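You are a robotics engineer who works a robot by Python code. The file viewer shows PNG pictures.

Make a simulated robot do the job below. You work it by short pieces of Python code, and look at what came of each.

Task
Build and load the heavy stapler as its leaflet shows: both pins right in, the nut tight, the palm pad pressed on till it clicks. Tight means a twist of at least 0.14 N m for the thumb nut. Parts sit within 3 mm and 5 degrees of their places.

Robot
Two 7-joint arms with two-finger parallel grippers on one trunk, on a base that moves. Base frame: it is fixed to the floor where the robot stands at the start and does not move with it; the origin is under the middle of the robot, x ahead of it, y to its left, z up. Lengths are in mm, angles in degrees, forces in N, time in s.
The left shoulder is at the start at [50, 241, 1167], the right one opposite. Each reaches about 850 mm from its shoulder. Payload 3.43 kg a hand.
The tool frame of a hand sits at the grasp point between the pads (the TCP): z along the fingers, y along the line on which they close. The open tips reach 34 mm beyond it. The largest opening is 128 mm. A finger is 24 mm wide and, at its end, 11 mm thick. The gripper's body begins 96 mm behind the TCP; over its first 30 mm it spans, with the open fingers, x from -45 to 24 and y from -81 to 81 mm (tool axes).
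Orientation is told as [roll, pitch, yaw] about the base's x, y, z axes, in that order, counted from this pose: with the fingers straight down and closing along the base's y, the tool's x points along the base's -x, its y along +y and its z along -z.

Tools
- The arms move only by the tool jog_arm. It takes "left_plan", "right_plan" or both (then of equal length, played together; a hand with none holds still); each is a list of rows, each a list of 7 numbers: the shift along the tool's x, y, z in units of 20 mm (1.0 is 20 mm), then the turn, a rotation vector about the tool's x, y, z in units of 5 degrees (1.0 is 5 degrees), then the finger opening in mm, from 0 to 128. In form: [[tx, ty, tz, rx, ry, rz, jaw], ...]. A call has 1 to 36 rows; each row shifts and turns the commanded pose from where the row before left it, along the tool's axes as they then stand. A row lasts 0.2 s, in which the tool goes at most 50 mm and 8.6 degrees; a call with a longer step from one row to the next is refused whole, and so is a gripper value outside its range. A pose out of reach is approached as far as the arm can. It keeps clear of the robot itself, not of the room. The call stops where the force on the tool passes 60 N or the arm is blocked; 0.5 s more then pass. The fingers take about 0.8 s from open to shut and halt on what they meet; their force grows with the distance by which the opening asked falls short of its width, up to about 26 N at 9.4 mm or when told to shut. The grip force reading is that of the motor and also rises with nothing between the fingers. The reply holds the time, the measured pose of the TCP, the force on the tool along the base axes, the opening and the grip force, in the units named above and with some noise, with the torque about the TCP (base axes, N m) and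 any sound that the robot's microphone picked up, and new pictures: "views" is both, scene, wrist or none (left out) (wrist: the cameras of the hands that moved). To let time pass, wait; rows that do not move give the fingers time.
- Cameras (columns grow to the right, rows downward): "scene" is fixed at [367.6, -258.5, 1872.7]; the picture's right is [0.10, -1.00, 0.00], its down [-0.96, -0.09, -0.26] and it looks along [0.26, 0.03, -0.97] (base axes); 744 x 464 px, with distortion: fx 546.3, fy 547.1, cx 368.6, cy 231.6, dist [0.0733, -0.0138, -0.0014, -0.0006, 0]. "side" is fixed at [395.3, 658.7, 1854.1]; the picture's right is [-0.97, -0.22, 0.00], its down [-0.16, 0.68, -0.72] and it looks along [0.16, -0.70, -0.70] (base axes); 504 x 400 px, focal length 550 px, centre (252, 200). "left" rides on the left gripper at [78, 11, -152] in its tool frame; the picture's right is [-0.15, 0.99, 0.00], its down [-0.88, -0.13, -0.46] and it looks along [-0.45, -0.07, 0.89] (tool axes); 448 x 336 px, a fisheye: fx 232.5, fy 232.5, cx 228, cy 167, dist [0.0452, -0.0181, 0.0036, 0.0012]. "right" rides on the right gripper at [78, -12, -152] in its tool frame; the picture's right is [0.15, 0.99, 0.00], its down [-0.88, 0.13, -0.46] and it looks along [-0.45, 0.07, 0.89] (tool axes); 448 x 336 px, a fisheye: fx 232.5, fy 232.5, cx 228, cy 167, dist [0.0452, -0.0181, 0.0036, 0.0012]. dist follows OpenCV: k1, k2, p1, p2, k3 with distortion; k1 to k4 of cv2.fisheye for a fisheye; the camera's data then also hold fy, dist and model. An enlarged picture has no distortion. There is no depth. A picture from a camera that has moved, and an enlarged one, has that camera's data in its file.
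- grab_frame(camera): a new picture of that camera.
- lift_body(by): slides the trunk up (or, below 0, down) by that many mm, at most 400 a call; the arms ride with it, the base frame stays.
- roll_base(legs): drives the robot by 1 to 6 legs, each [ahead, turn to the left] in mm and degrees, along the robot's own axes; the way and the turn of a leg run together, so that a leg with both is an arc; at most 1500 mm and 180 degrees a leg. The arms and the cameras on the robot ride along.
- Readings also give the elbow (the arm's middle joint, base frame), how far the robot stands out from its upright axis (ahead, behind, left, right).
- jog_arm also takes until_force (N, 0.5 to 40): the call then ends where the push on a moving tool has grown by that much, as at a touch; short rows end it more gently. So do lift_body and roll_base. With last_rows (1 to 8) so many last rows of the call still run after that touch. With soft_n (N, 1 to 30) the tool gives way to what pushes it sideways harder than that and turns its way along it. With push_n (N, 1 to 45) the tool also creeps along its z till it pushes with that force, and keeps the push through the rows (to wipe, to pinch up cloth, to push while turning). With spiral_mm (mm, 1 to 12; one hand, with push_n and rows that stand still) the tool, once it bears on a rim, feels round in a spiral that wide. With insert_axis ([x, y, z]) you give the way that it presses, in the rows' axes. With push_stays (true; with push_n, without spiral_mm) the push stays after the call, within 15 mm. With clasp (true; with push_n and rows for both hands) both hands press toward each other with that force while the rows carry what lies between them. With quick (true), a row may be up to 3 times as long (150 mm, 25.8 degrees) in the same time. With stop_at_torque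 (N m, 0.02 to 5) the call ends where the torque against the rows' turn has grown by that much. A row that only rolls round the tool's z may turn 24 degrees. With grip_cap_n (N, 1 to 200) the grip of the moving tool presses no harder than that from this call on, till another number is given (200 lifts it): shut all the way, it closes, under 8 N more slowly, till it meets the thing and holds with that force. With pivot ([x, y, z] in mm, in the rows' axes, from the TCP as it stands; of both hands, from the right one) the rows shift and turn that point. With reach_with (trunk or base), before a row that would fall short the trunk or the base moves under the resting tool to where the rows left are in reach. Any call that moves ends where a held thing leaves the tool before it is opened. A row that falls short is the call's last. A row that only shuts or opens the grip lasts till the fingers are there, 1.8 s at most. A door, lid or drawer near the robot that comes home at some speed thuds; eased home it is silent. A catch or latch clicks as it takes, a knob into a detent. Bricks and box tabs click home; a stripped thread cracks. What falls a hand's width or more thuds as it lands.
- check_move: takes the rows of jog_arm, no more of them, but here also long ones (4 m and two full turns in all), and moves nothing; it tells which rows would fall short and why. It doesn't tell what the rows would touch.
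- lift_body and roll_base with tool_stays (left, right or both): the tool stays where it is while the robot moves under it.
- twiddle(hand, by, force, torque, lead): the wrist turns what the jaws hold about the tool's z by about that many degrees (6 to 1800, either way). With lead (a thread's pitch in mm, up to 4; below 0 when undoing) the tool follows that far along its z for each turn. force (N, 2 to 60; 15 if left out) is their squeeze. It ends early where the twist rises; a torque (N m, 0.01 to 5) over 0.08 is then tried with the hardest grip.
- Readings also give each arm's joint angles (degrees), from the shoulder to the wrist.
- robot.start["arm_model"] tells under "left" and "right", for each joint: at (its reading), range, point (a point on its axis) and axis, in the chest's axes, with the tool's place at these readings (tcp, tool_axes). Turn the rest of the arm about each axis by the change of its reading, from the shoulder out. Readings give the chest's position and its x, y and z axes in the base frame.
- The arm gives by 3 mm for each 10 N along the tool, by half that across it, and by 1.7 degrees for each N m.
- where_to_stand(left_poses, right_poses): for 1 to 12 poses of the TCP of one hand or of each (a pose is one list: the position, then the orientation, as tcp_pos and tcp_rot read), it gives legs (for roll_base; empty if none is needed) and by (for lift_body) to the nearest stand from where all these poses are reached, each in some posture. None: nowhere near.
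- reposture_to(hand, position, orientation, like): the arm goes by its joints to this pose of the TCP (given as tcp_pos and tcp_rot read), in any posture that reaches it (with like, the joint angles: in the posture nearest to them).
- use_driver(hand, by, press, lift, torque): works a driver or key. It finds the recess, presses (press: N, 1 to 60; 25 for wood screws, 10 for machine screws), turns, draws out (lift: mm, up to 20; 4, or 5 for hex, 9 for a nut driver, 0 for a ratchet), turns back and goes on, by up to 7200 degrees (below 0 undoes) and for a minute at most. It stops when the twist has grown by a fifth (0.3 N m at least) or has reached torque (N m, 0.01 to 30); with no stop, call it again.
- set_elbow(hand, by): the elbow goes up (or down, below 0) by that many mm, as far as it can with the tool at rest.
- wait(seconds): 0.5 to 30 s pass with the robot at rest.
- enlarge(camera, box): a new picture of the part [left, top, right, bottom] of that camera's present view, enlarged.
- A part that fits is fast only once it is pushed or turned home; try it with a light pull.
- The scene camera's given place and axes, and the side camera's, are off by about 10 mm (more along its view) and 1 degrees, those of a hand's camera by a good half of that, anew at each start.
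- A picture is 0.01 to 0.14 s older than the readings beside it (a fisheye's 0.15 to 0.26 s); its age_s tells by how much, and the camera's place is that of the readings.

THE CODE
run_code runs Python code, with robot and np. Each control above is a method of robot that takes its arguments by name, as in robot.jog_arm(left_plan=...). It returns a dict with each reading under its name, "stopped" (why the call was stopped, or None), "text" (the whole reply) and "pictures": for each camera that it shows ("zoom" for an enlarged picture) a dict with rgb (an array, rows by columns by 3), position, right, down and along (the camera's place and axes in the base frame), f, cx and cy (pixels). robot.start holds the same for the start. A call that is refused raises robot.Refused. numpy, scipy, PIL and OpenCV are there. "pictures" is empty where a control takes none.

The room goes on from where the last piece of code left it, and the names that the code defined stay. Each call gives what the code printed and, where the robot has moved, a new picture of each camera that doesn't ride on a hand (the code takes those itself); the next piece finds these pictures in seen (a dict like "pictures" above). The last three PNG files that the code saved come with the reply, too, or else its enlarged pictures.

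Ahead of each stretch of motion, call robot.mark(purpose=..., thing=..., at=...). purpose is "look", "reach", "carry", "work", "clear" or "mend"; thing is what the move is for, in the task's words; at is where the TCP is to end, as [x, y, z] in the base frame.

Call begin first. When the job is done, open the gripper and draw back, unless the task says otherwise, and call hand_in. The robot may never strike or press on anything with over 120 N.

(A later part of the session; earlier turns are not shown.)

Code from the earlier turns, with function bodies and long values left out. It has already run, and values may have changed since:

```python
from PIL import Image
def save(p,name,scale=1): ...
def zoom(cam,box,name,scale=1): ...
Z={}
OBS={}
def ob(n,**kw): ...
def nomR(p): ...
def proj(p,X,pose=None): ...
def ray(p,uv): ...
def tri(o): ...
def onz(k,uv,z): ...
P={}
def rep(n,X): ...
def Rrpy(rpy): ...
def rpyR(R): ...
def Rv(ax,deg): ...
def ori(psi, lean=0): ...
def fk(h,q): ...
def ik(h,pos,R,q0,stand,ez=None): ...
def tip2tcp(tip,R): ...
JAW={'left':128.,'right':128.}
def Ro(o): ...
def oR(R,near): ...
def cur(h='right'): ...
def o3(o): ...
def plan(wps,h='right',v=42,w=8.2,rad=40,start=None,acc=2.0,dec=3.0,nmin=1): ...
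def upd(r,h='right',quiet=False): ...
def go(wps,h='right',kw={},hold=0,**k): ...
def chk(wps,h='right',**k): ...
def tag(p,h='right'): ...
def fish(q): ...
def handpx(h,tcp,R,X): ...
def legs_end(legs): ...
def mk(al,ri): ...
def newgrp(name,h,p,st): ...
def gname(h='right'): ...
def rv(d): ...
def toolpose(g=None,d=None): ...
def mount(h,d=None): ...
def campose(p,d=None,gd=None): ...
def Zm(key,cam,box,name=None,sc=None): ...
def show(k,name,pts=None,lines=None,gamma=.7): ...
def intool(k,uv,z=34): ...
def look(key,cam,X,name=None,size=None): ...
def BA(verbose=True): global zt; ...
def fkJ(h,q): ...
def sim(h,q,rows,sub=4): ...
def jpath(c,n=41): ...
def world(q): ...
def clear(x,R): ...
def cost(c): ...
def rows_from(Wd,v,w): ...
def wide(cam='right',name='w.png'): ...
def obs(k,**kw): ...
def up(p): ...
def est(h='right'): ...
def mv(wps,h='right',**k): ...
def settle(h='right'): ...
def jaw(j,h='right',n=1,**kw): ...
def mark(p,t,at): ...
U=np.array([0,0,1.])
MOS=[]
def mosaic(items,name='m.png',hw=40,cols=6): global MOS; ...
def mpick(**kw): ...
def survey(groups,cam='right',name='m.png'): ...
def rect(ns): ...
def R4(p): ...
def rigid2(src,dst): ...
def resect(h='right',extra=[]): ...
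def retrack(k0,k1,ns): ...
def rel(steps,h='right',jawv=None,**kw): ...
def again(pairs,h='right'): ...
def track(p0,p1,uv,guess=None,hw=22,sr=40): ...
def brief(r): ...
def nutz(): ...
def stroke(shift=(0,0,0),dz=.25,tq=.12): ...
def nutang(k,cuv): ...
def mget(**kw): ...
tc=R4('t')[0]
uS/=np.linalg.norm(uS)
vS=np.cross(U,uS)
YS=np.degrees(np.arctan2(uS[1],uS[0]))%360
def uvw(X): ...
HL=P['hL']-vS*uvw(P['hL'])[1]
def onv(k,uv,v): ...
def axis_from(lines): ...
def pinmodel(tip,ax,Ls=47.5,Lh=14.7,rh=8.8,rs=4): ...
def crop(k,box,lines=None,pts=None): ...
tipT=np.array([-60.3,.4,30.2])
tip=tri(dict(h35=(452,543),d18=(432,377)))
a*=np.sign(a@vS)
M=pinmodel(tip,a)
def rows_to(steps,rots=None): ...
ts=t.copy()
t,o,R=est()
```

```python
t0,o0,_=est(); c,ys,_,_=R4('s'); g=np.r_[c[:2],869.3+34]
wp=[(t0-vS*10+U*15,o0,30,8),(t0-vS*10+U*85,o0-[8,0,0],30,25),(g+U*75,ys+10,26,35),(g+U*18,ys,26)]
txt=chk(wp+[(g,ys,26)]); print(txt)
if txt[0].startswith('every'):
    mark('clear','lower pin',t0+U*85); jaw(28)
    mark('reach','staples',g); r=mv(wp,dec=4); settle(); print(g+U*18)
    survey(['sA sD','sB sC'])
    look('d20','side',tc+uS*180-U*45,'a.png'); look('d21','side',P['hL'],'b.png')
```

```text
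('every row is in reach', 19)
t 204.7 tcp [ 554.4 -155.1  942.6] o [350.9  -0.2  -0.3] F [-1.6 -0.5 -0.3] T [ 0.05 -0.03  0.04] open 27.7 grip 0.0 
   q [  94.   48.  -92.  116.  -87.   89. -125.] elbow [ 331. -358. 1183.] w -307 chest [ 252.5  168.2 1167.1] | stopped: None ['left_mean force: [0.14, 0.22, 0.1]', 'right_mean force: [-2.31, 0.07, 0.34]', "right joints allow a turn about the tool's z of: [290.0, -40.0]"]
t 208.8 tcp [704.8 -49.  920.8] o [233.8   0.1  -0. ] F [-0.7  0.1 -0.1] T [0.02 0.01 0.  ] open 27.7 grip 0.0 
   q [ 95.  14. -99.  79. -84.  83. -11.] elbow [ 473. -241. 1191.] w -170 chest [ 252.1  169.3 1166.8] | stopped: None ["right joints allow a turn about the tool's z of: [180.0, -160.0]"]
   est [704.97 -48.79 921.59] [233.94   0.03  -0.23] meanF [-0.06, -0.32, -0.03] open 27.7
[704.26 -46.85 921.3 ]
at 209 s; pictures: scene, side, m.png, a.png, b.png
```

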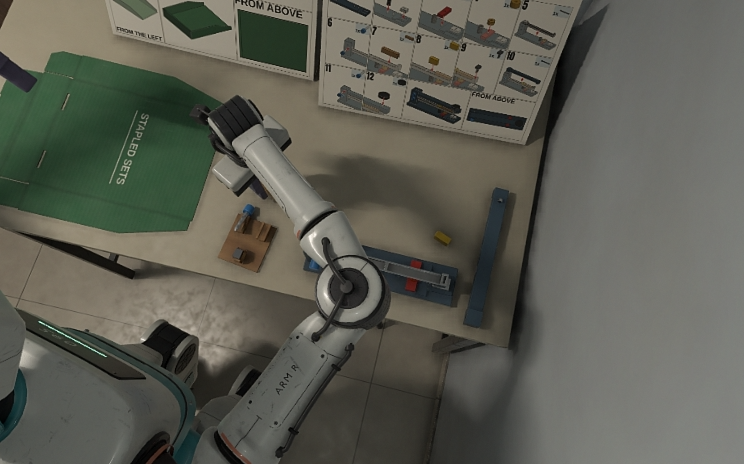

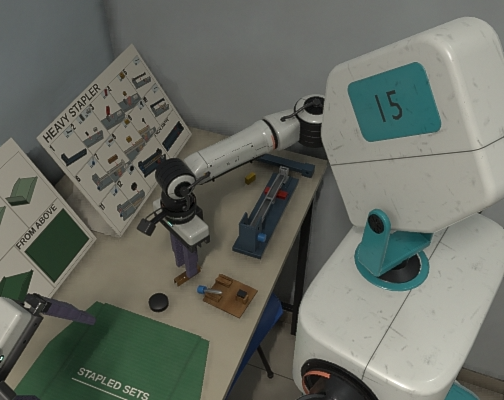

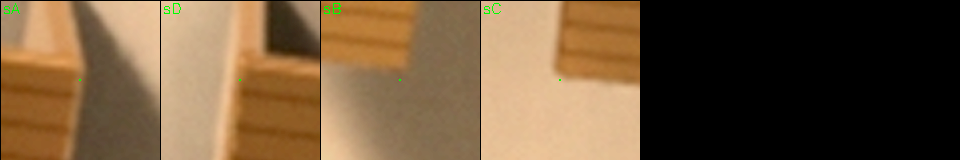

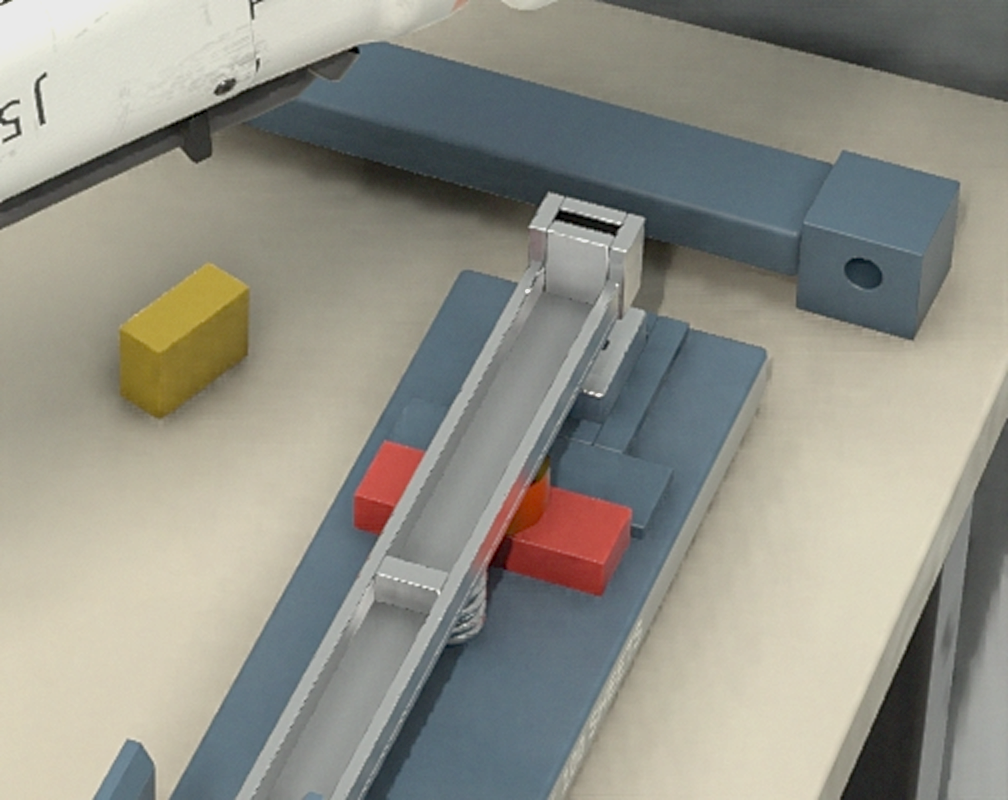

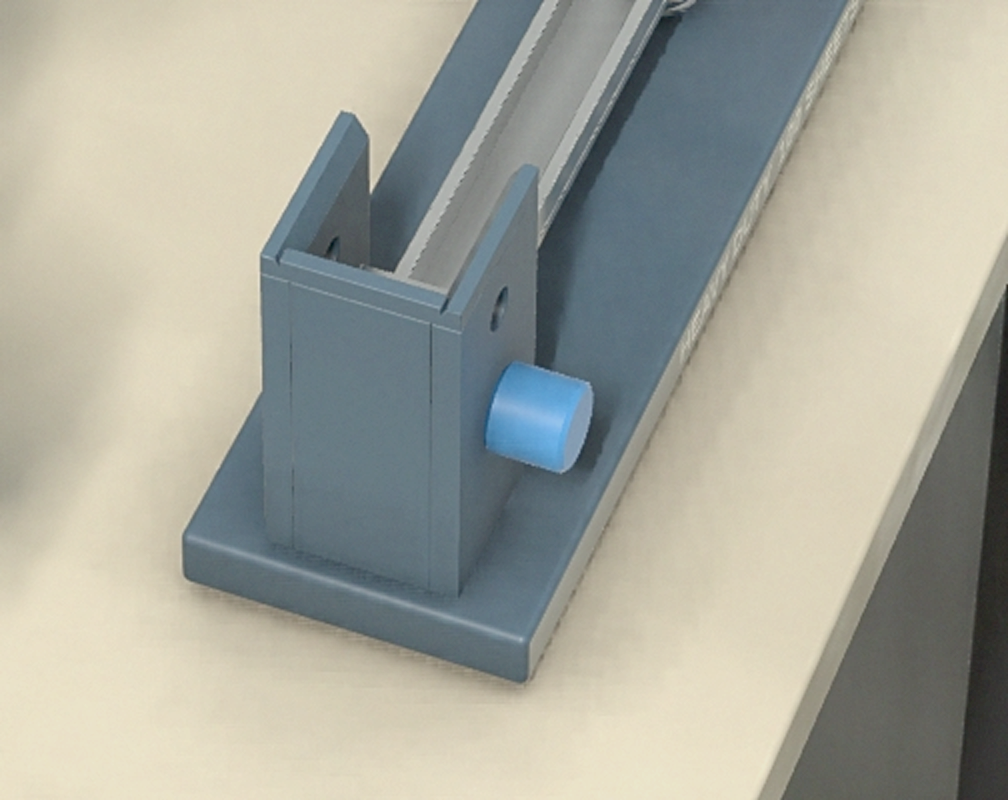

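```python
print(uvw(onz('d21',(577,426),912)))
mpick(sA=(83,70),sD=(238,56),sB=(406,70),sC=(553,74)); obs('d20',lH=(863,273),lB=(842,151),lC=(959,182),lD=(921,254),lA=(803,223),lDb=(913,339))
resect(); t,o,R=est()
look('s16','scene',tc+uS*180-U*45,'b.png')
mv([(g,o*.5+.5*o3(ys),27.7)],v=7); jaw(0,grip_cap_n=13); settle()
look('h37','right',c,'a.png',100)
```

```text
[ -0.3  -35.81 912.  ]
resect [-0.33 -0.63 -0.57  0.   -0.    0.01] max res 4.050000000000001
t 211.0 tcp [703.  -47.4 903.5] o [234.4   0.1  -0.2] F [0.1 0.1 0.8] T [0.02 0.01 0.01] open 27.7 grip 0.1 
   q [  93.   13. -100.   79.  -85.   82.  -11.] elbow [ 473. -237. 1182.] w -166 chest [ 252.   169.3 1166.8] | stopped: None ["right joints allow a turn about the tool's z of: [180.0, -160.0]"]
t 212.1 tcp [703.  -47.4 903.3] o [234.4   0.1  -0.2] F [-0.6 -0.9  0.5] T [-0.01  0.    0.03] open 12.4 grip 13.1 
   q [  93.   13. -100.   79.  -85.   82.  -11.] elbow [ 473. -237. 1182.] w -166 chest [ 252.   169.3 1166.8] | stopped: None ['left_mean force: [-0.14, -0.1, -0.2]', 'right_mean force: [0.21, 0.1, -0.3]', "right joints allow a turn about the tool's z of: [180.0, -160.0]"]
   est [703.23 -47.06 903.08] [234.41   0.1   -0.15] meanF [-0.07, 0.01, -0.05] open 12.3
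at 213 s; pictures: scene, side, b.png, a.png
```

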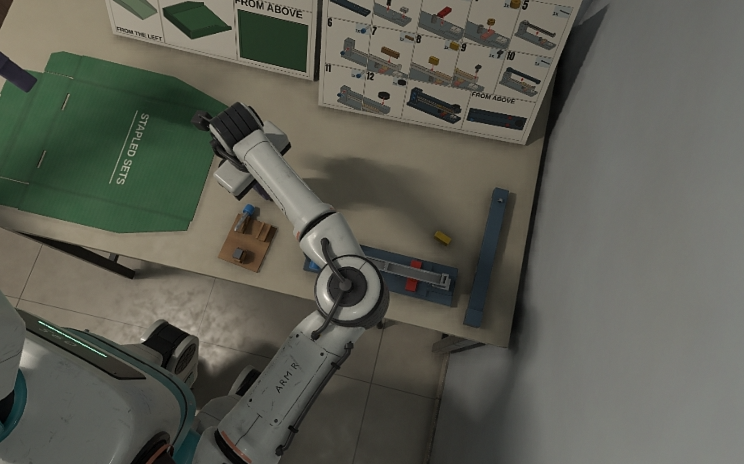

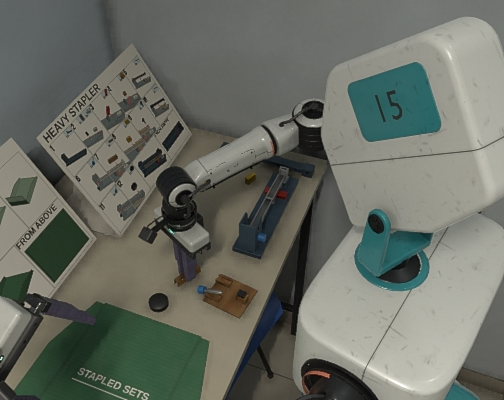

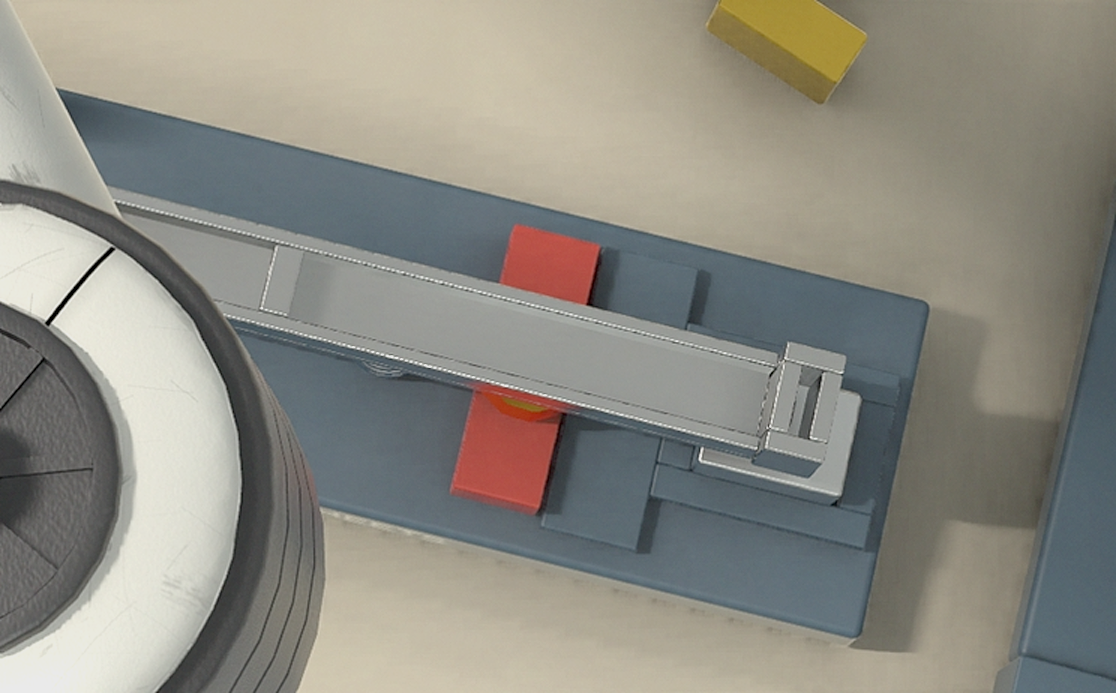

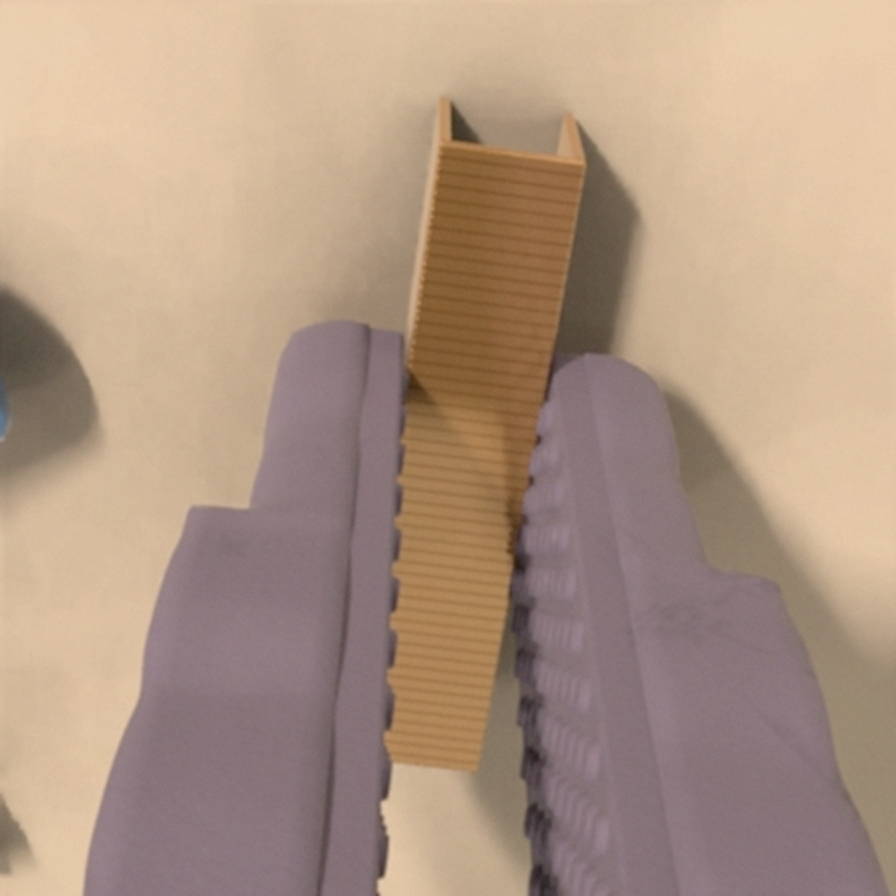

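```python
obs('s16',NA=(787,341),NB=(846,354),NC=(821,463),ND=(762,449),VA=(276,245),VB=(303,251),VC=(287,316),VD=(260,309))
obs('d20',NA=(530,226),NB=(550,192),NC=(646,217),ND=(627,251),VA=(375,573),VB=(386,557),VC=(449,573),VD=(438,590))
for n in 'NA NB NC ND VA VB VC VD'.split(): P[n]=tri(OBS[n]); print(n,uvw(P[n]))
def XS(u,v,z): return np.r_[(tc+uS*u+vS*v)[:2],z]
t0,o0,R=est(); zs=t0[2]-876
q=[intool('h37',uv,zs) for uv in[(440,145),(586,164),(478,771)]]; print(q)
sb=np.array([(q[1][0]+q[2][0])/2,(q[0][1]+q[1][1])/2,zs+16]); print(sb)
op=np.array([YS,o0[1],0]); tp=XS(190.3,0,928)-Ro(op)@sb
mark('carry','staples',tp-U*23)
mv([(t0+U*60,None,None,35),(np.r_[(t0*.55+tp*.45)[:2],tp[2]+40],None,None,60),(tp+U*25,op,None,18),(tp,op,None)],dec=5); settle(); print(tp)
look('h38','right',XS(180,0,920),'a.png',140); survey(['VA VB VC VD','yA yB yC yD yDb'])
```

```text
NA [223.06  10.24 921.55]
NB [234.84  10.19 921.66]
NC [234.41 -11.87 922.  ]
ND [222.66 -11.8  921.99]
VA [121.27   6.81 912.42]
VB [126.79   6.74 912.08]
VC [126.75  -6.91 912.53]
VD [121.21  -6.7  912.62]
[array([31.94, -6.38, 27.08]), array([32.07,  6.59, 27.08]), array([-31.61,   6.58,  27.08])]
[ 0.23  0.1  43.08]
t 215.8 tcp [ 556.1 -347.   972.2] o [261.1   0.3  -0.1] F [-0.1  0.9 -0.4] T [0.02 0.02 0.02] open 12.3 grip 13.5 
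   q [101.  62. -97.  95. -85.  92. -71.] elbow [ 258. -382. 1195.] w -340 chest [ 252.8  167.5 1167.4] | stopped: None ["right joints allow a turn about the tool's z of: [240.0, -100.0]"]
   est [ 557.06 -346.45  971.85] [261.09   0.27  -0.13] meanF [0.11, -0.48, -0.25] open 12.3
[ 557.03 -348.05  971.08]
at 216 s; pictures: scene, side, a.png, m.png
```

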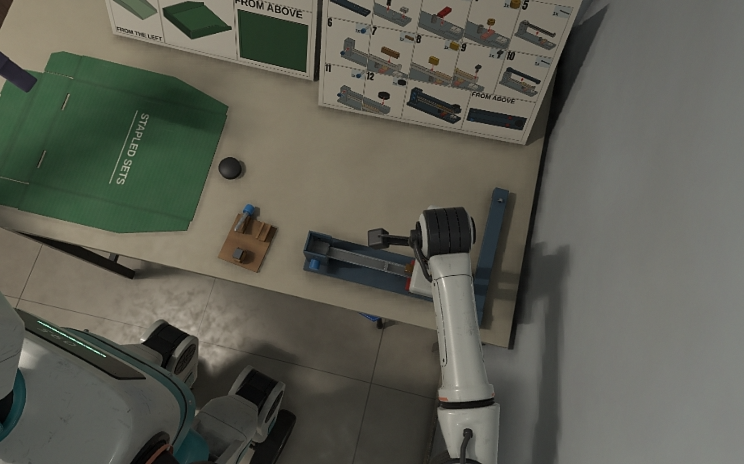

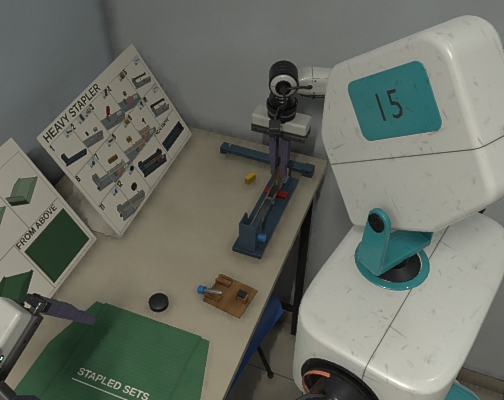

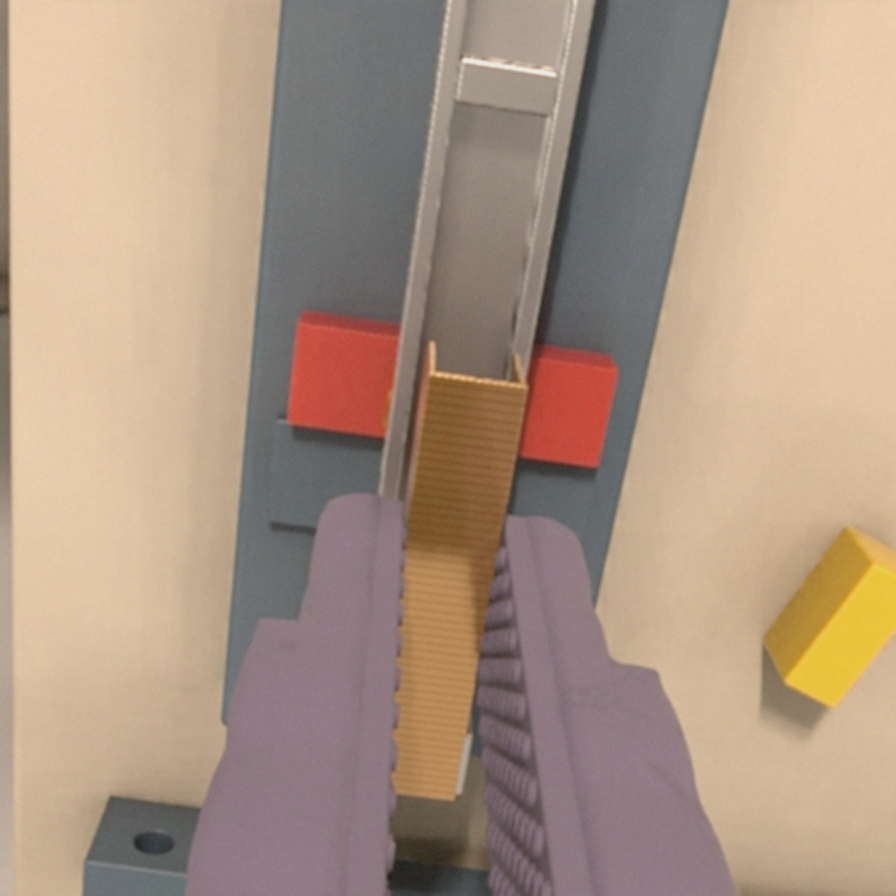

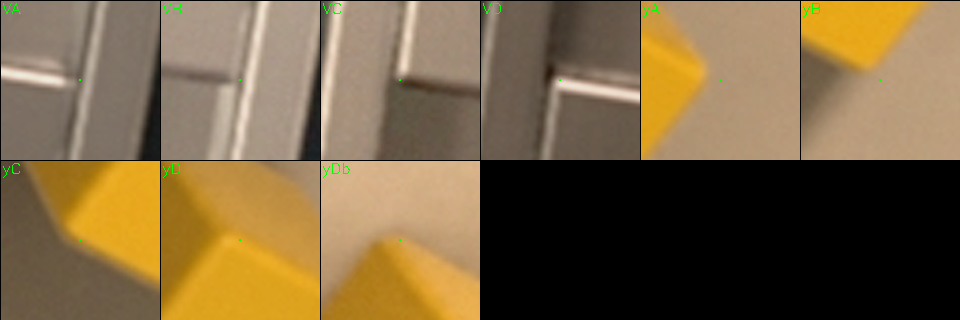

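```python
mpick(VA=(66,81),VB=(230,79),VC=(398,82),VD=(555,81),yA=(708,75),yB=(871,73),yC=(65,232),yD=(229,233),yDb=(390,233)); obs('h38',lH=(154,841),lDb=(110,796),plC=(270,521)); resect()
KV,KY=MOS[0][0],MOS[5][0]
t,o,R=est(); e=uvw(t+R@sb); print(e,o)
d=XS(189.6,-.4,915.5)-(t+R@sb); h=d*[1,1,0]
upd(robot.jog_arm(right_plan=rows_to([h/2+U*d[2]*.15,h/2+U*d[2]*.25]+[U*d[2]*f for f in(.25,.2,.15)]),until_force=3)); settle()
PV=[(KV,R4('V')[0],None,'VA VB VC VD'),(KY,R4('y')[0],None,'yA yB yC yD'),('h38',XS(180,0,920),140,'lH lDb')]
k=again(PV); t,o,R=est(); e=uvw(t+R@sb); print(e,o); show(k,'a.png')
```

```text
resect [ 0.29  0.1   0.92 -0.04 -0.02  0.03] max res 2.7
[188.73   0.16 929.68] [261.12   0.31  -0.15]
t 217.7 tcp [ 556.9 -348.7  957.8] o [261.1   0.3  -0.1] F [0.8 0.3 0.9] T [-0.03  0.    0.01] open 12.3 grip 13.9 
   q [ 99.  63. -98.  95. -86.  90. -71.] elbow [ 259. -380. 1192.] w -338 chest [ 252.8  167.5 1167.4] | stopped: None ["right joints allow a turn about the tool's z of: [240.0, -100.0]"]
   est [ 557.33 -347.96  958.13] [261.1    0.32  -0.1 ] meanF [-0.2, -0.05, -0.37] open 12.3
resect [-0.43  0.85  0.24 -0.02 -0.03  0.07] max res 2.8499999999999996
[189.56  -0.18 915.29] [261.17   0.34  -0.13]
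at 218 s; pictures: scene, side, a.png
```

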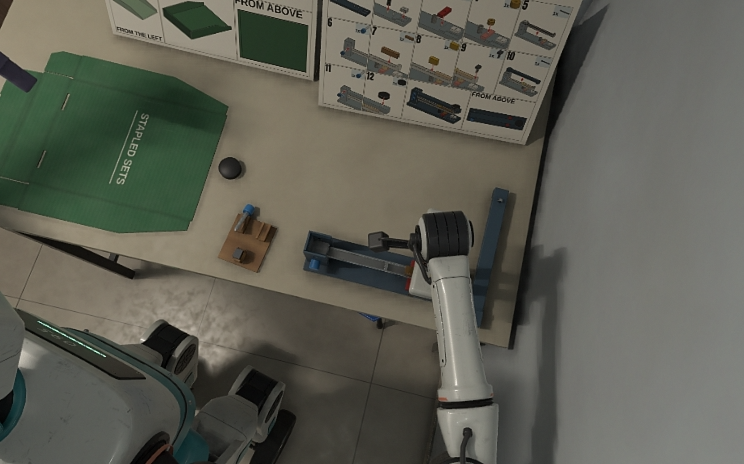

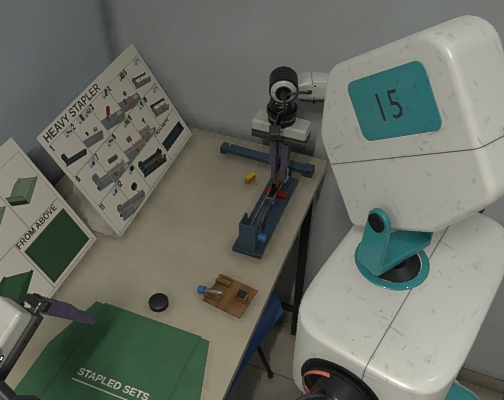

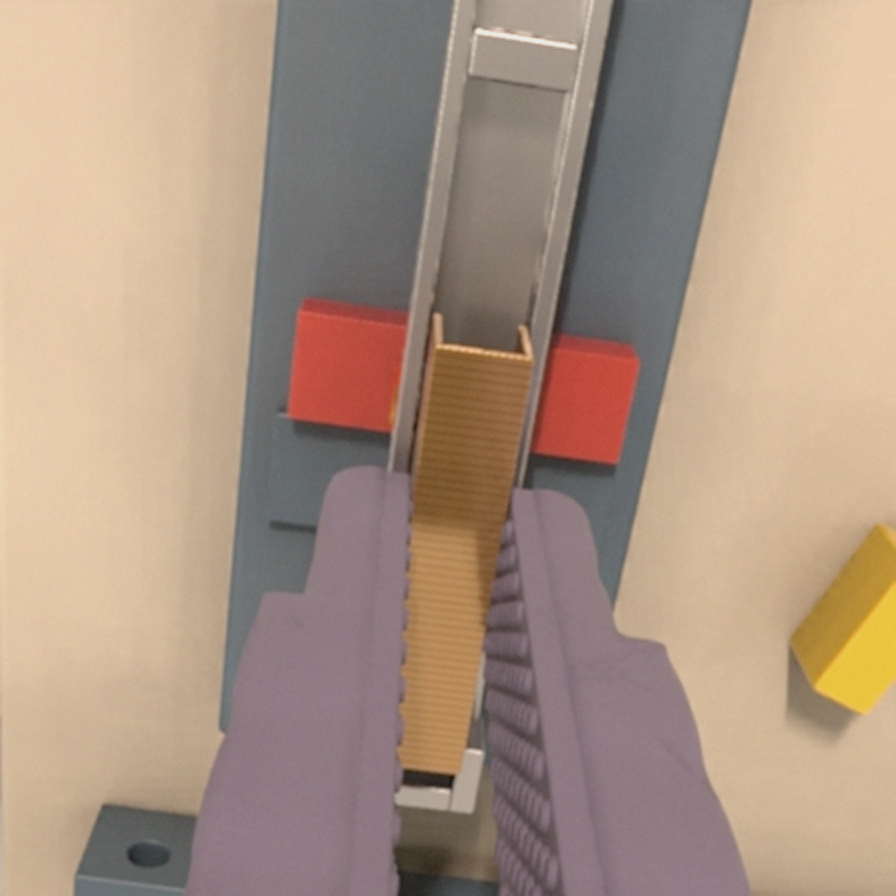

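```python
upd(robot.jog_arm(right_plan=rows_to([-U*1-vS*.2,-U*1.5]+[-U*1.5+uS*.2]*4+[-U*1]*6,[[0,0,-.3]]),until_force=3)); settle()
k=again(PV); t,o,R=est(); e=uvw(t+R@sb); print(e,o); look('d22','side',XS(180,0,915),'a.png')
```

```text
t 220.8 tcp [ 557.  -348.2  948.1] o [260.6   0.4  -0.1] F [-0.7 -0.2 -0.1] T [0.02 0.01 0.03] open 12.3 grip 12.9 
   q [ 98.  63. -98.  95. -87.  89. -70.] elbow [ 258. -377. 1188.] w -336 chest [ 252.7  167.6 1167.4] | stopped: stopped in row 11 (right hand): the force on the tool changed by as much as was asked; the commanded pose now lies on the row's line, as far along as the tool got ["right joints allow a turn about the tool's z of: [240.0, -100.0]", "stopped in row 11 (right hand): the force on the tool changed by as much as was asked; the commanded pose now lies on the row's line, as far along as the tool got"]
   est [ 555.67 -347.74  947.8 ] [260.64   0.33  -0.19] meanF [-0.21, 0.25, 0.46] open 12.3
resect [ 0.5  -0.5   0.5  -0.05 -0.01  0.03] max res 7.949999999999999
[190.83  -0.67 905.22] [260.67   0.38  -0.2 ]
at 221 s; pictures: scene, side, a.png
```

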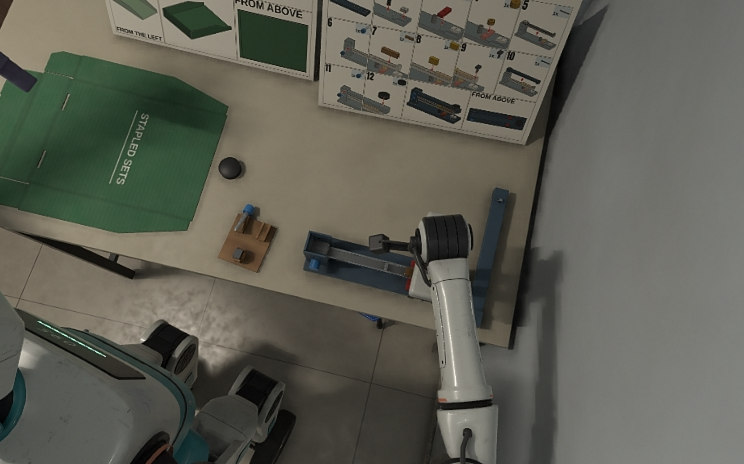

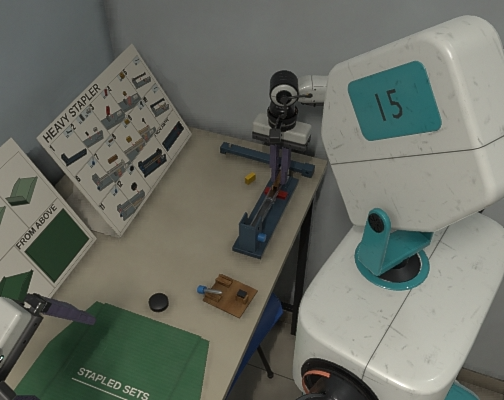

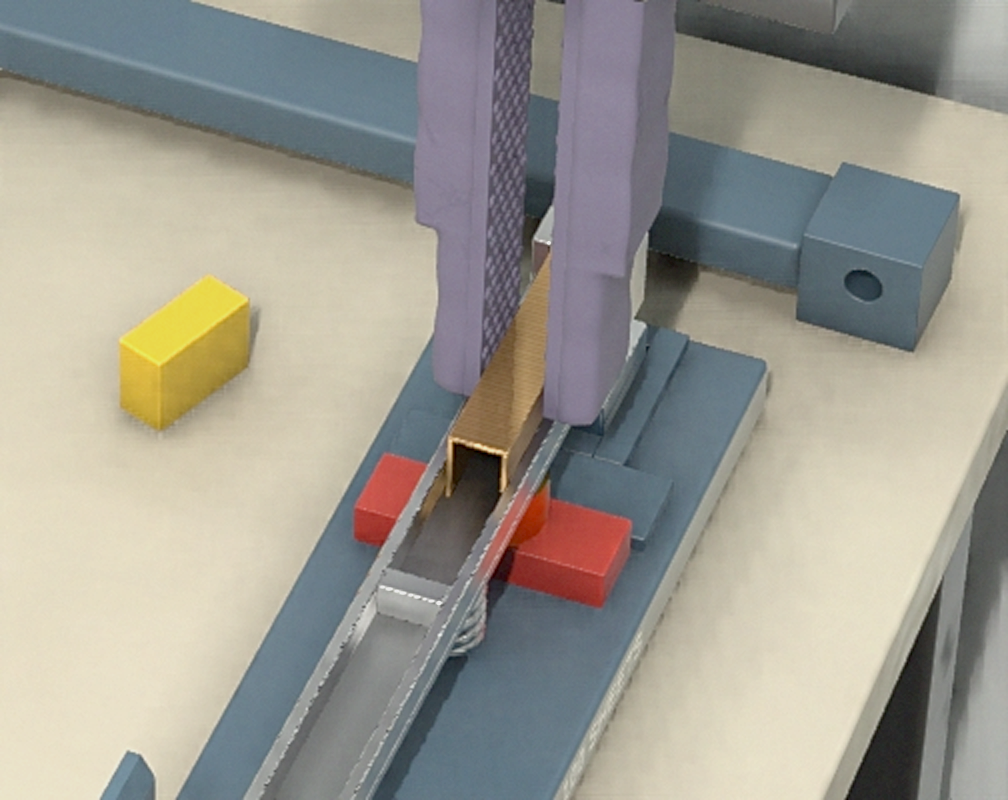

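```python
t0,o0,_=est(); c,yy,_,_=R4('y'); g=np.r_[c[:2],870.3+34]
mark('clear','staples',t0+U*25); jaw(24)
mark('reach','yellow pusher',g)
mv([(t0+U*28,o0,25,15),(np.r_[g[:2],t0[2]+15],yy,25,25),(g+U*20,yy,25)],v=30,dec=4); settle(); print(g+U*20)
survey(['yA yB yC yD yDb'])
look('s17','scene',XS(180,0,915),'a.png')
```

```text
t 222.1 tcp [ 555.2 -347.4  947.9] o [260.6   0.4  -0.2] F [ 0.9 -1.   0.6] T [0.01 0.01 0.04] open 24.8 grip 0.1 
   q [ 98.  63. -98.  95. -87.  89. -70.] elbow [ 255. -380. 1189.] w -340 chest [ 252.8  167.6 1167.4] | stopped: None ['left_mean force: [-0.39, 0.22, 0.1]', 'right_mean force: [0.04, 0.05, -0.29]', "right joints allow a turn about the tool's z of: [240.0, -100.0]"]
t 224.0 tcp [ 638.  -384.8  923.4] o [240.4  -0.    0.1] F [-0.7  0.6  0.2] T [-0.01 -0.01  0.  ] open 24.8 grip 0.1 
   q [ 93.  47. -96.  68. -87.  87. -62.] elbow [ 337. -355. 1176.] w -302 chest [ 252.8  167.6 1167.4] | stopped: None ["right joints allow a turn about the tool's z of: [230.0, -110.0]"]
   est [ 638.2  -384.08  923.66] [240.44  -0.06   0.04] meanF [0.35, -0.55, 0.11] open 24.8
[ 638.25 -384.76  924.3 ]
at 225 s; pictures: scene, side, m.png, a.png
```

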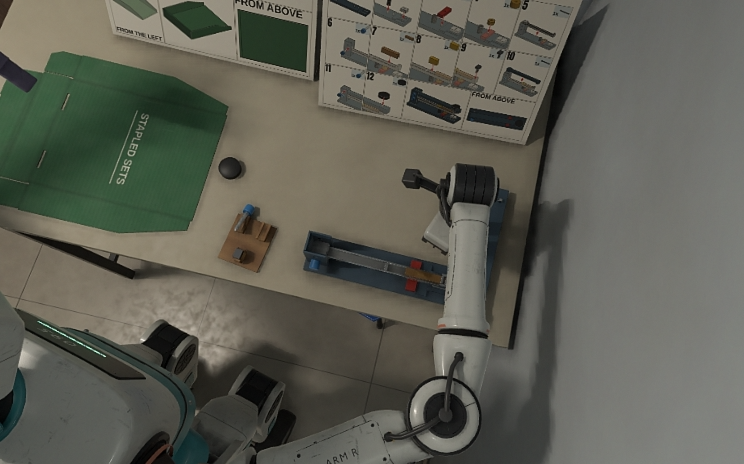

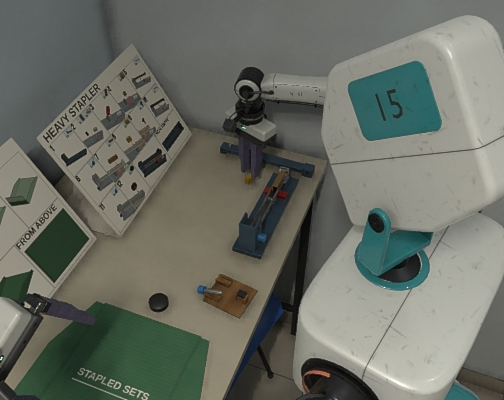

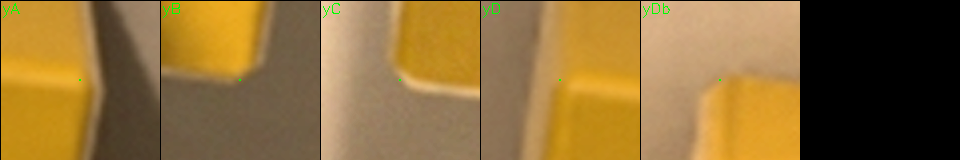

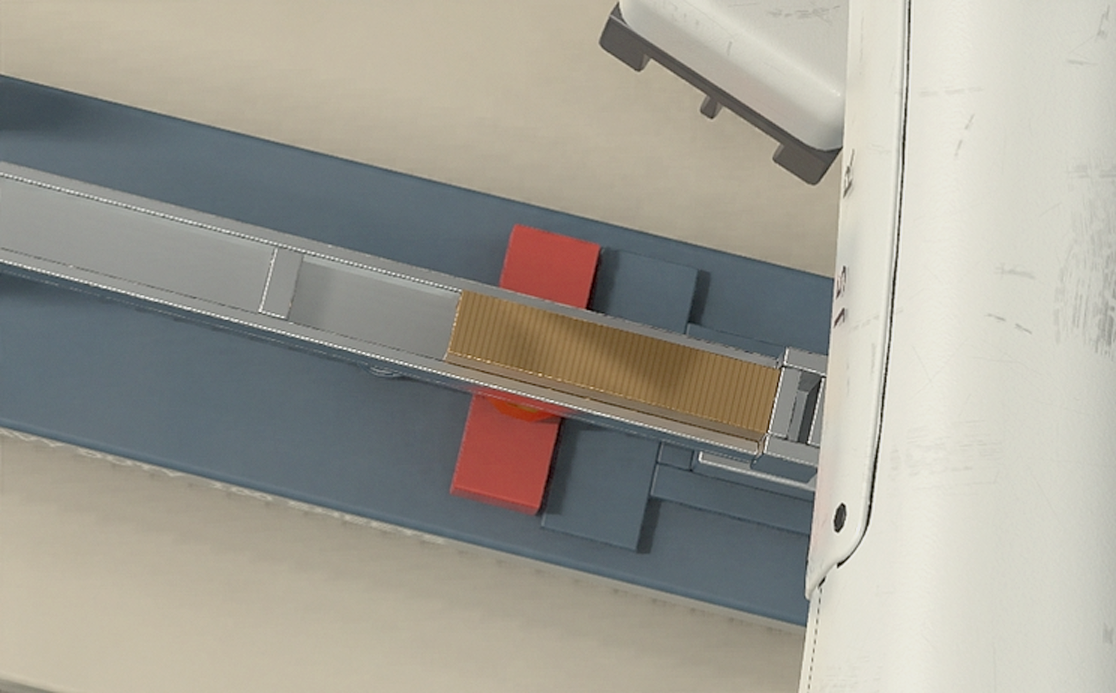

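```python
mpick(yA=(92,81),yB=(250,76),yC=(400,80),yD=(562,84)); resect(); t,o,R=est()
SR=[onz('s17',uv,921.2) for uv in[(460,289),(446,352)]]; print([uvw(x) for x in SR])
for n in('VA','VB','VC','VD'):
    uv,cc=track(Z['s16'],Z['s17'],OBS[n]['s16'],hw=12,sr=8); P['W'+n[1]]=onz('s17',uv,912.4); OBS['W'+n[1]]={}; print(uvw(P['W'+n[1]]))
mv([(g,o*.5+.5*o3(yy),24.8)],v=7); jaw(0,grip_cap_n=13); settle()
look('h39','right',c,'a.png'); t0,o0,R=est(); zy=t0[2]-880.1
op=np.array([YS-.3,o0[1],0]); tp=XS(142.8,-.5,927)-Ro(op)@[0,0,zy+20.1]
mark('carry','yellow pusher',tp-U*22)
mv([(np.r_[t0[:2],tp[2]+18],None,None,35),(tp+U*20,op,None,18),(tp,op,None)],v=30,dec=5); settle(); print(tp)
look('h40','right',XS(143,0,920),'b.png',100); look('d23','side',XS(143,0,925),None)
```

```text
resect [-0.2   0.12  0.04 -0.01  0.   -0.  ] max res 3.0
[array([158.51,   4.87, 921.2 ]), array([158.64,  -8.04, 921.2 ])]
[121.22   5.85 912.4 ]
[125.33   5.93 912.4 ]
[126.52  -7.51 912.4 ]
[121.03  -7.41 912.4 ]
t 226.1 tcp [ 638.5 -385.7  903.2] o [240.4  -0.1  -0. ] F [ 0.4 -0.3 -0.5] T [0.05 0.02 0.02] open 24.8 grip 0.1 
   q [ 91.  47. -97.  67. -87.  84. -62.] elbow [ 342. -357. 1171.] w -304 chest [ 252.8  167.6 1167.4] | stopped: None ["right joints allow a turn about the tool's z of: [230.0, -110.0]"]
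t 227.6 tcp [ 638.6 -385.8  903. ] o [240.4  -0.1  -0. ] F [ 0.7 -0.4 -0.3] T [ 0.01 -0.04 -0.02] open 12.3 grip 9.3 
   q [ 91.  47. -97.  67. -87.  84. -62.] elbow [ 338. -356. 1167.] w -303 chest [ 252.8  167.6 1167.4] | stopped: None ['left_mean force: [0.24, -0.12, -0.06]', 'right_mean force: [-0.07, 0.0, -0.06]', "right joints allow a turn about the tool's z of: [230.0, -110.0]"]
   est [ 638.63 -385.47  902.9 ] [240.44  -0.07   0.03] meanF [-0.04, -0.12, 0.2] open 12.3
t 230.7 tcp [ 563.8 -300.9  970.9] o [260.8  -0.1   0.2] F [ 0.5  0.2 -0.6] T [-0.01  0.01  0.03] open 12.2 grip 12.8 
   q [100.  60. -95. 100. -85.  92. -62.] elbow [ 271. -376. 1196.] w -333 chest [ 252.6  167.5 1167.7] | stopped: None ["right joints allow a turn about the tool's z of: [230.0, -110.0]"]
   est [ 564.29 -299.94  971.31] [260.83  -0.11   0.16] meanF [-0.18, -0.05, 0.08] open 12.2
[ 563.98 -300.96  969.9 ]
at 231 s; pictures: scene, side, a.png, b.png
```

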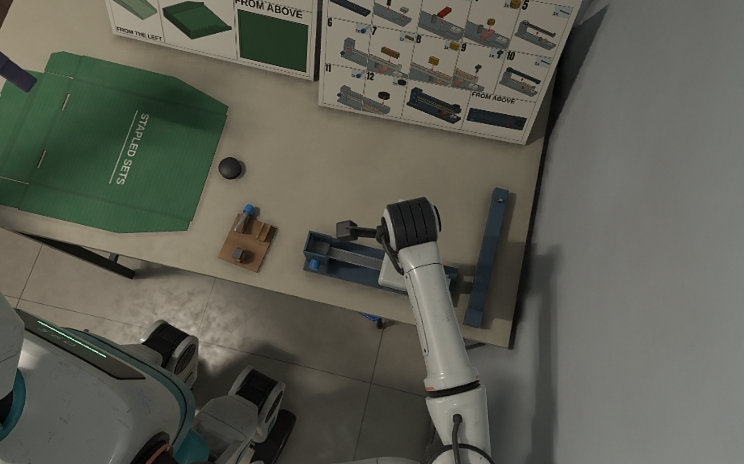

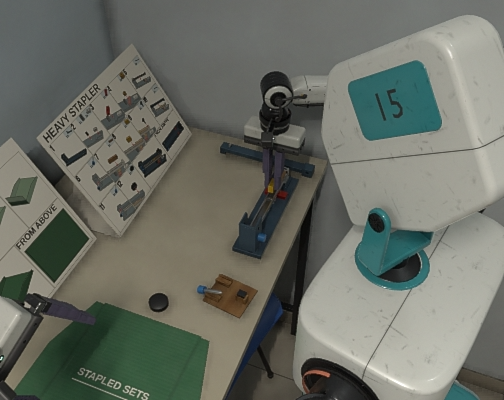

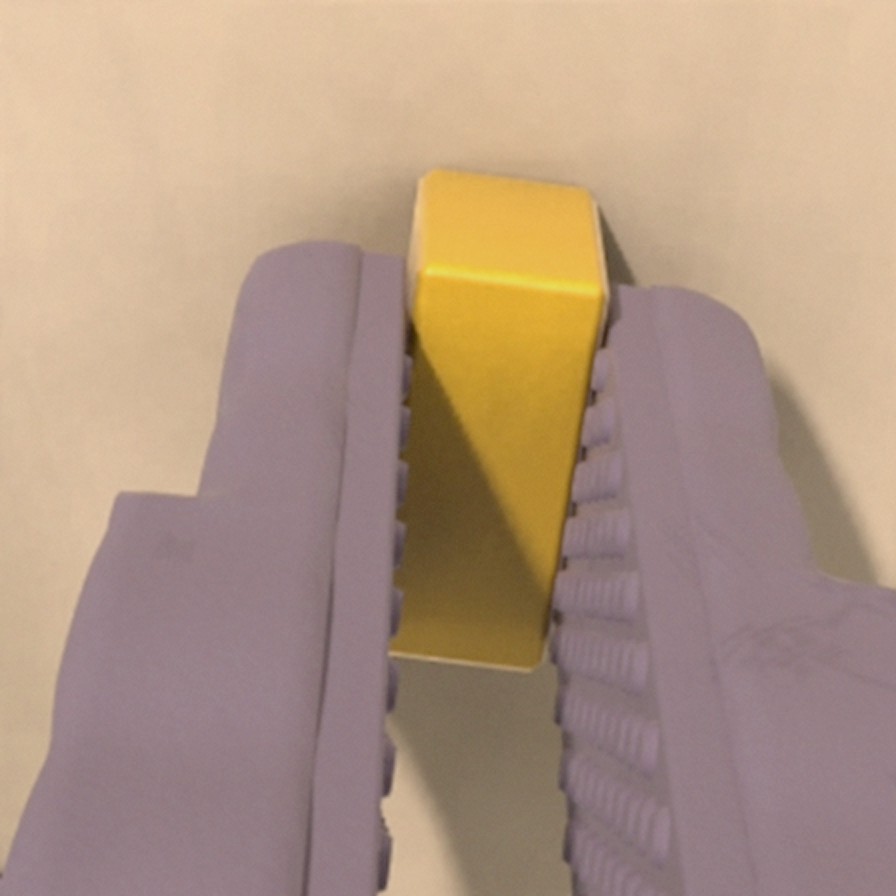

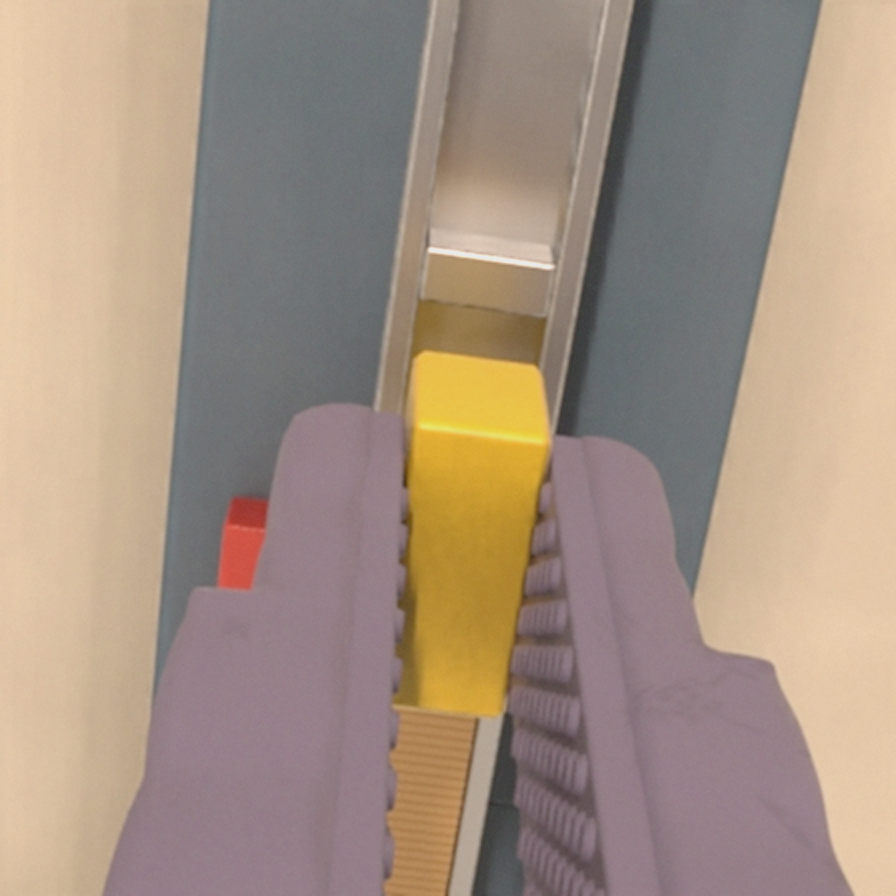

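```python
P['WB']=XS(126.65,5.9,912.4)
q=[intool('h39',uv,zy) for uv in[(427,270),(600,290),(535,668)]]; print(q)
yb=np.array([(q[1][0]+q[2][0])/2,(q[0][1]+q[1][1])/2,zy+20.1])
obs('h40',WA=(554,267),WB=(546,317),WC=(420,299),WD=(428,250))
survey(['lH lDb lD','peg'])
resect(); t,o,R=est(); print(uvw(t+R@yb),o)
```

```text
[array([15.11, -5.91, 22.8 ]), array([15.34,  5.63, 22.8 ]), array([-13.43,   5.75,  22.8 ])]
resect [-0.94 -0.69 -0.01 -0.01  0.01 -0.  ] max res 1.0499999999999998
[141.59  -1.44 928.4 ] [260.83  -0.1    0.17]
at 231 s; pictures: m.png
```

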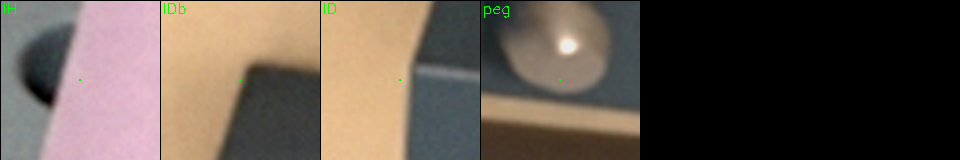

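```python
mpick(lDb=(249,62),lD=(412,67),peg=(565,68)); KL,KP=MOS[0][0],MOS[3][0]; resect(); t,o,R=est(); print(uvw(t+R@yb))
d=XS(142.4,-.9,915.3)-(t+R@yb); h=d*[1,1,0]
r=upd(robot.jog_arm(right_plan=rows_to([h/2+U*d[2]*.12,h/2+U*d[2]*.2]+[U*d[2]*f for f in(.25,.25,.18)]),until_force=3)); settle()
PW=[(KL,np.mean([P[n] for n in('lH','lDb','lD')],0),None,'lDb lD'),(KP,P['peg'],None,'peg'),('h40',XS(143,0,920),100,'WA WB WC WD')]
k=again(PW); t,o,R=est(); e=uvw(t+R@yb); print(e,o); show(k,'a.png')
```

```text
resect [-0.94 -0.54  0.36 -0.07 -0.03  0.07] max res 1.7999999999999998
[141.49  -1.42 928.77]
t 232.5 tcp [ 564.3 -302.   957. ] o [260.8  -0.1   0.2] F [ 0.3 -0.5  0.1] T [-0.01  0.    0.04] open 12.2 grip 12.7 
   q [ 98.  60. -96. 100. -86.  90. -63.] elbow [ 275. -374. 1188.] w -331 chest [ 252.8  167.6 1167.7] | stopped: None ["right joints allow a turn about the tool's z of: [230.0, -110.0]"]
   est [ 565.44 -301.68  957.38] [260.8   -0.15   0.19] meanF [0.24, -0.05, -0.1] open 12.2
lost peg 0.41833672
resect [-0.79  0.21  0.12 -0.08  0.    0.15] max res 2.55
[142.25  -0.02 914.6 ] [260.94  -0.07   0.17]
at 233 s; pictures: scene, side, a.png
```

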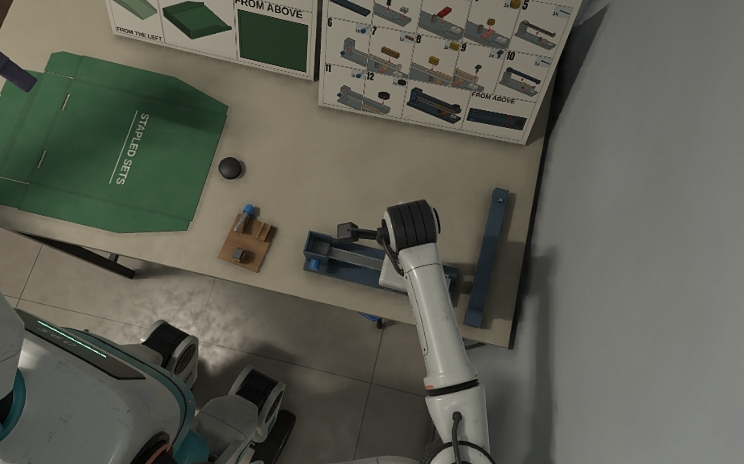

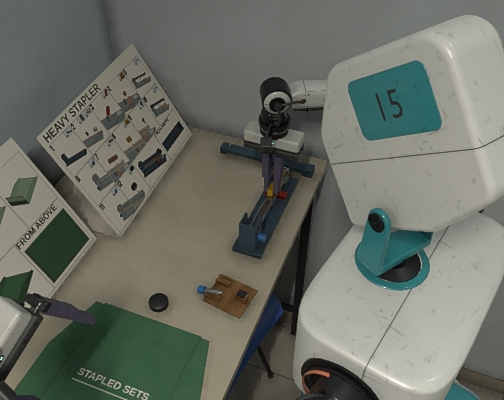

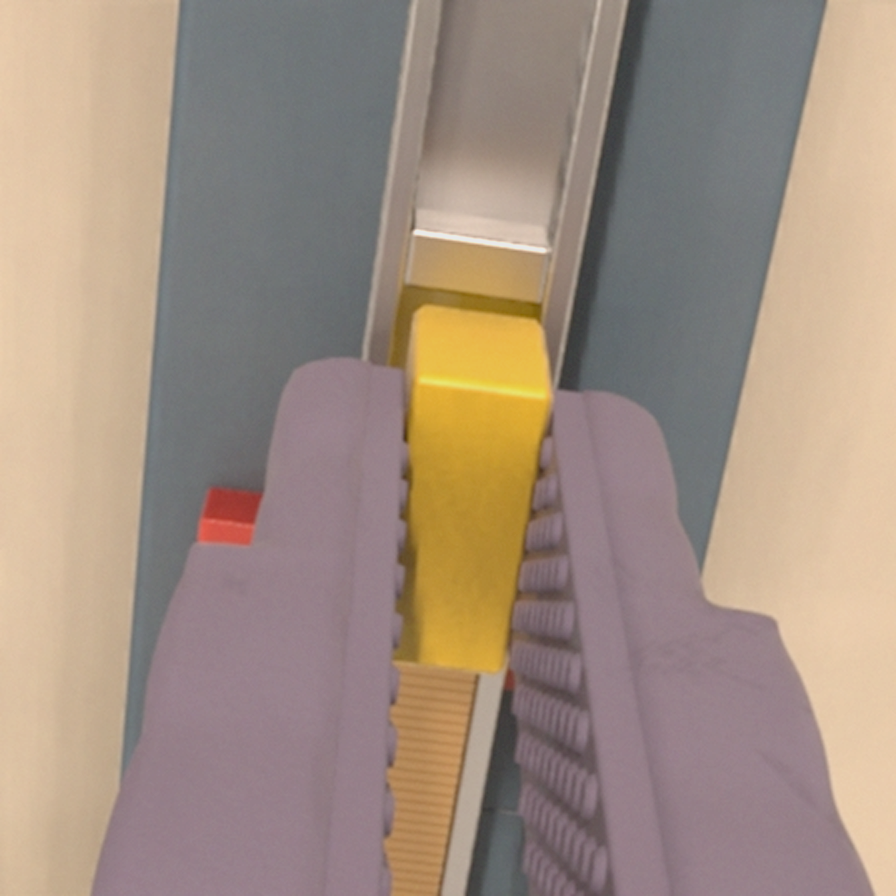

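```python
r=upd(robot.jog_arm(right_plan=rows_to([-U*.5-vS*.6+uS*.1]+[-U*1.5+uS*.06]*5+[-U*1]*6),until_force=3)); settle()
k=again(PW[::2]); t,o,R=est(); e=uvw(t+R@yb); print(e,o); look('d24','side',XS(150,0,915),'a.png')
print(R4('d'))
```

```text
t 235.7 tcp [ 562.9 -303.   949.6] o [260.8  -0.1   0.2] F [ 0.  -0.1 -0.7] T [-0.01 -0.03 -0.01] open 12.2 grip 12.6 
   q [ 97.  60. -96. 100. -86.  89. -63.] elbow [ 274. -379. 1186.] w -335 chest [ 252.7  167.6 1167.7] | stopped: stopped in row 11 (right hand): the force on the tool changed by as much as was asked; the commanded pose now lies on the row's line, as far along as the tool got ["right joints allow a turn about the tool's z of: [230.0, -110.0]", "stopped in row 11 (right hand): the force on the tool changed by as much as was asked; the commanded pose now lies on the row's line, as far along as the tool got"]
   est [ 563.3  -302.98  948.76] [260.83  -0.11   0.19] meanF [0.36, -0.23, 0.13] open 12.2
resect [-0.16  0.71 -0.12 -0.06 -0.02  0.16] max res 3.3000000000000003
[143.29  -1.39 905.74] [260.98  -0.06   0.16]
(array([571.01, -11.07, 891.  ]), np.float64(253.9663926870445), np.float64(13.384186435574911), np.float64(17.507311519374667))
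at 236 s; pictures: scene, side, a.png
```

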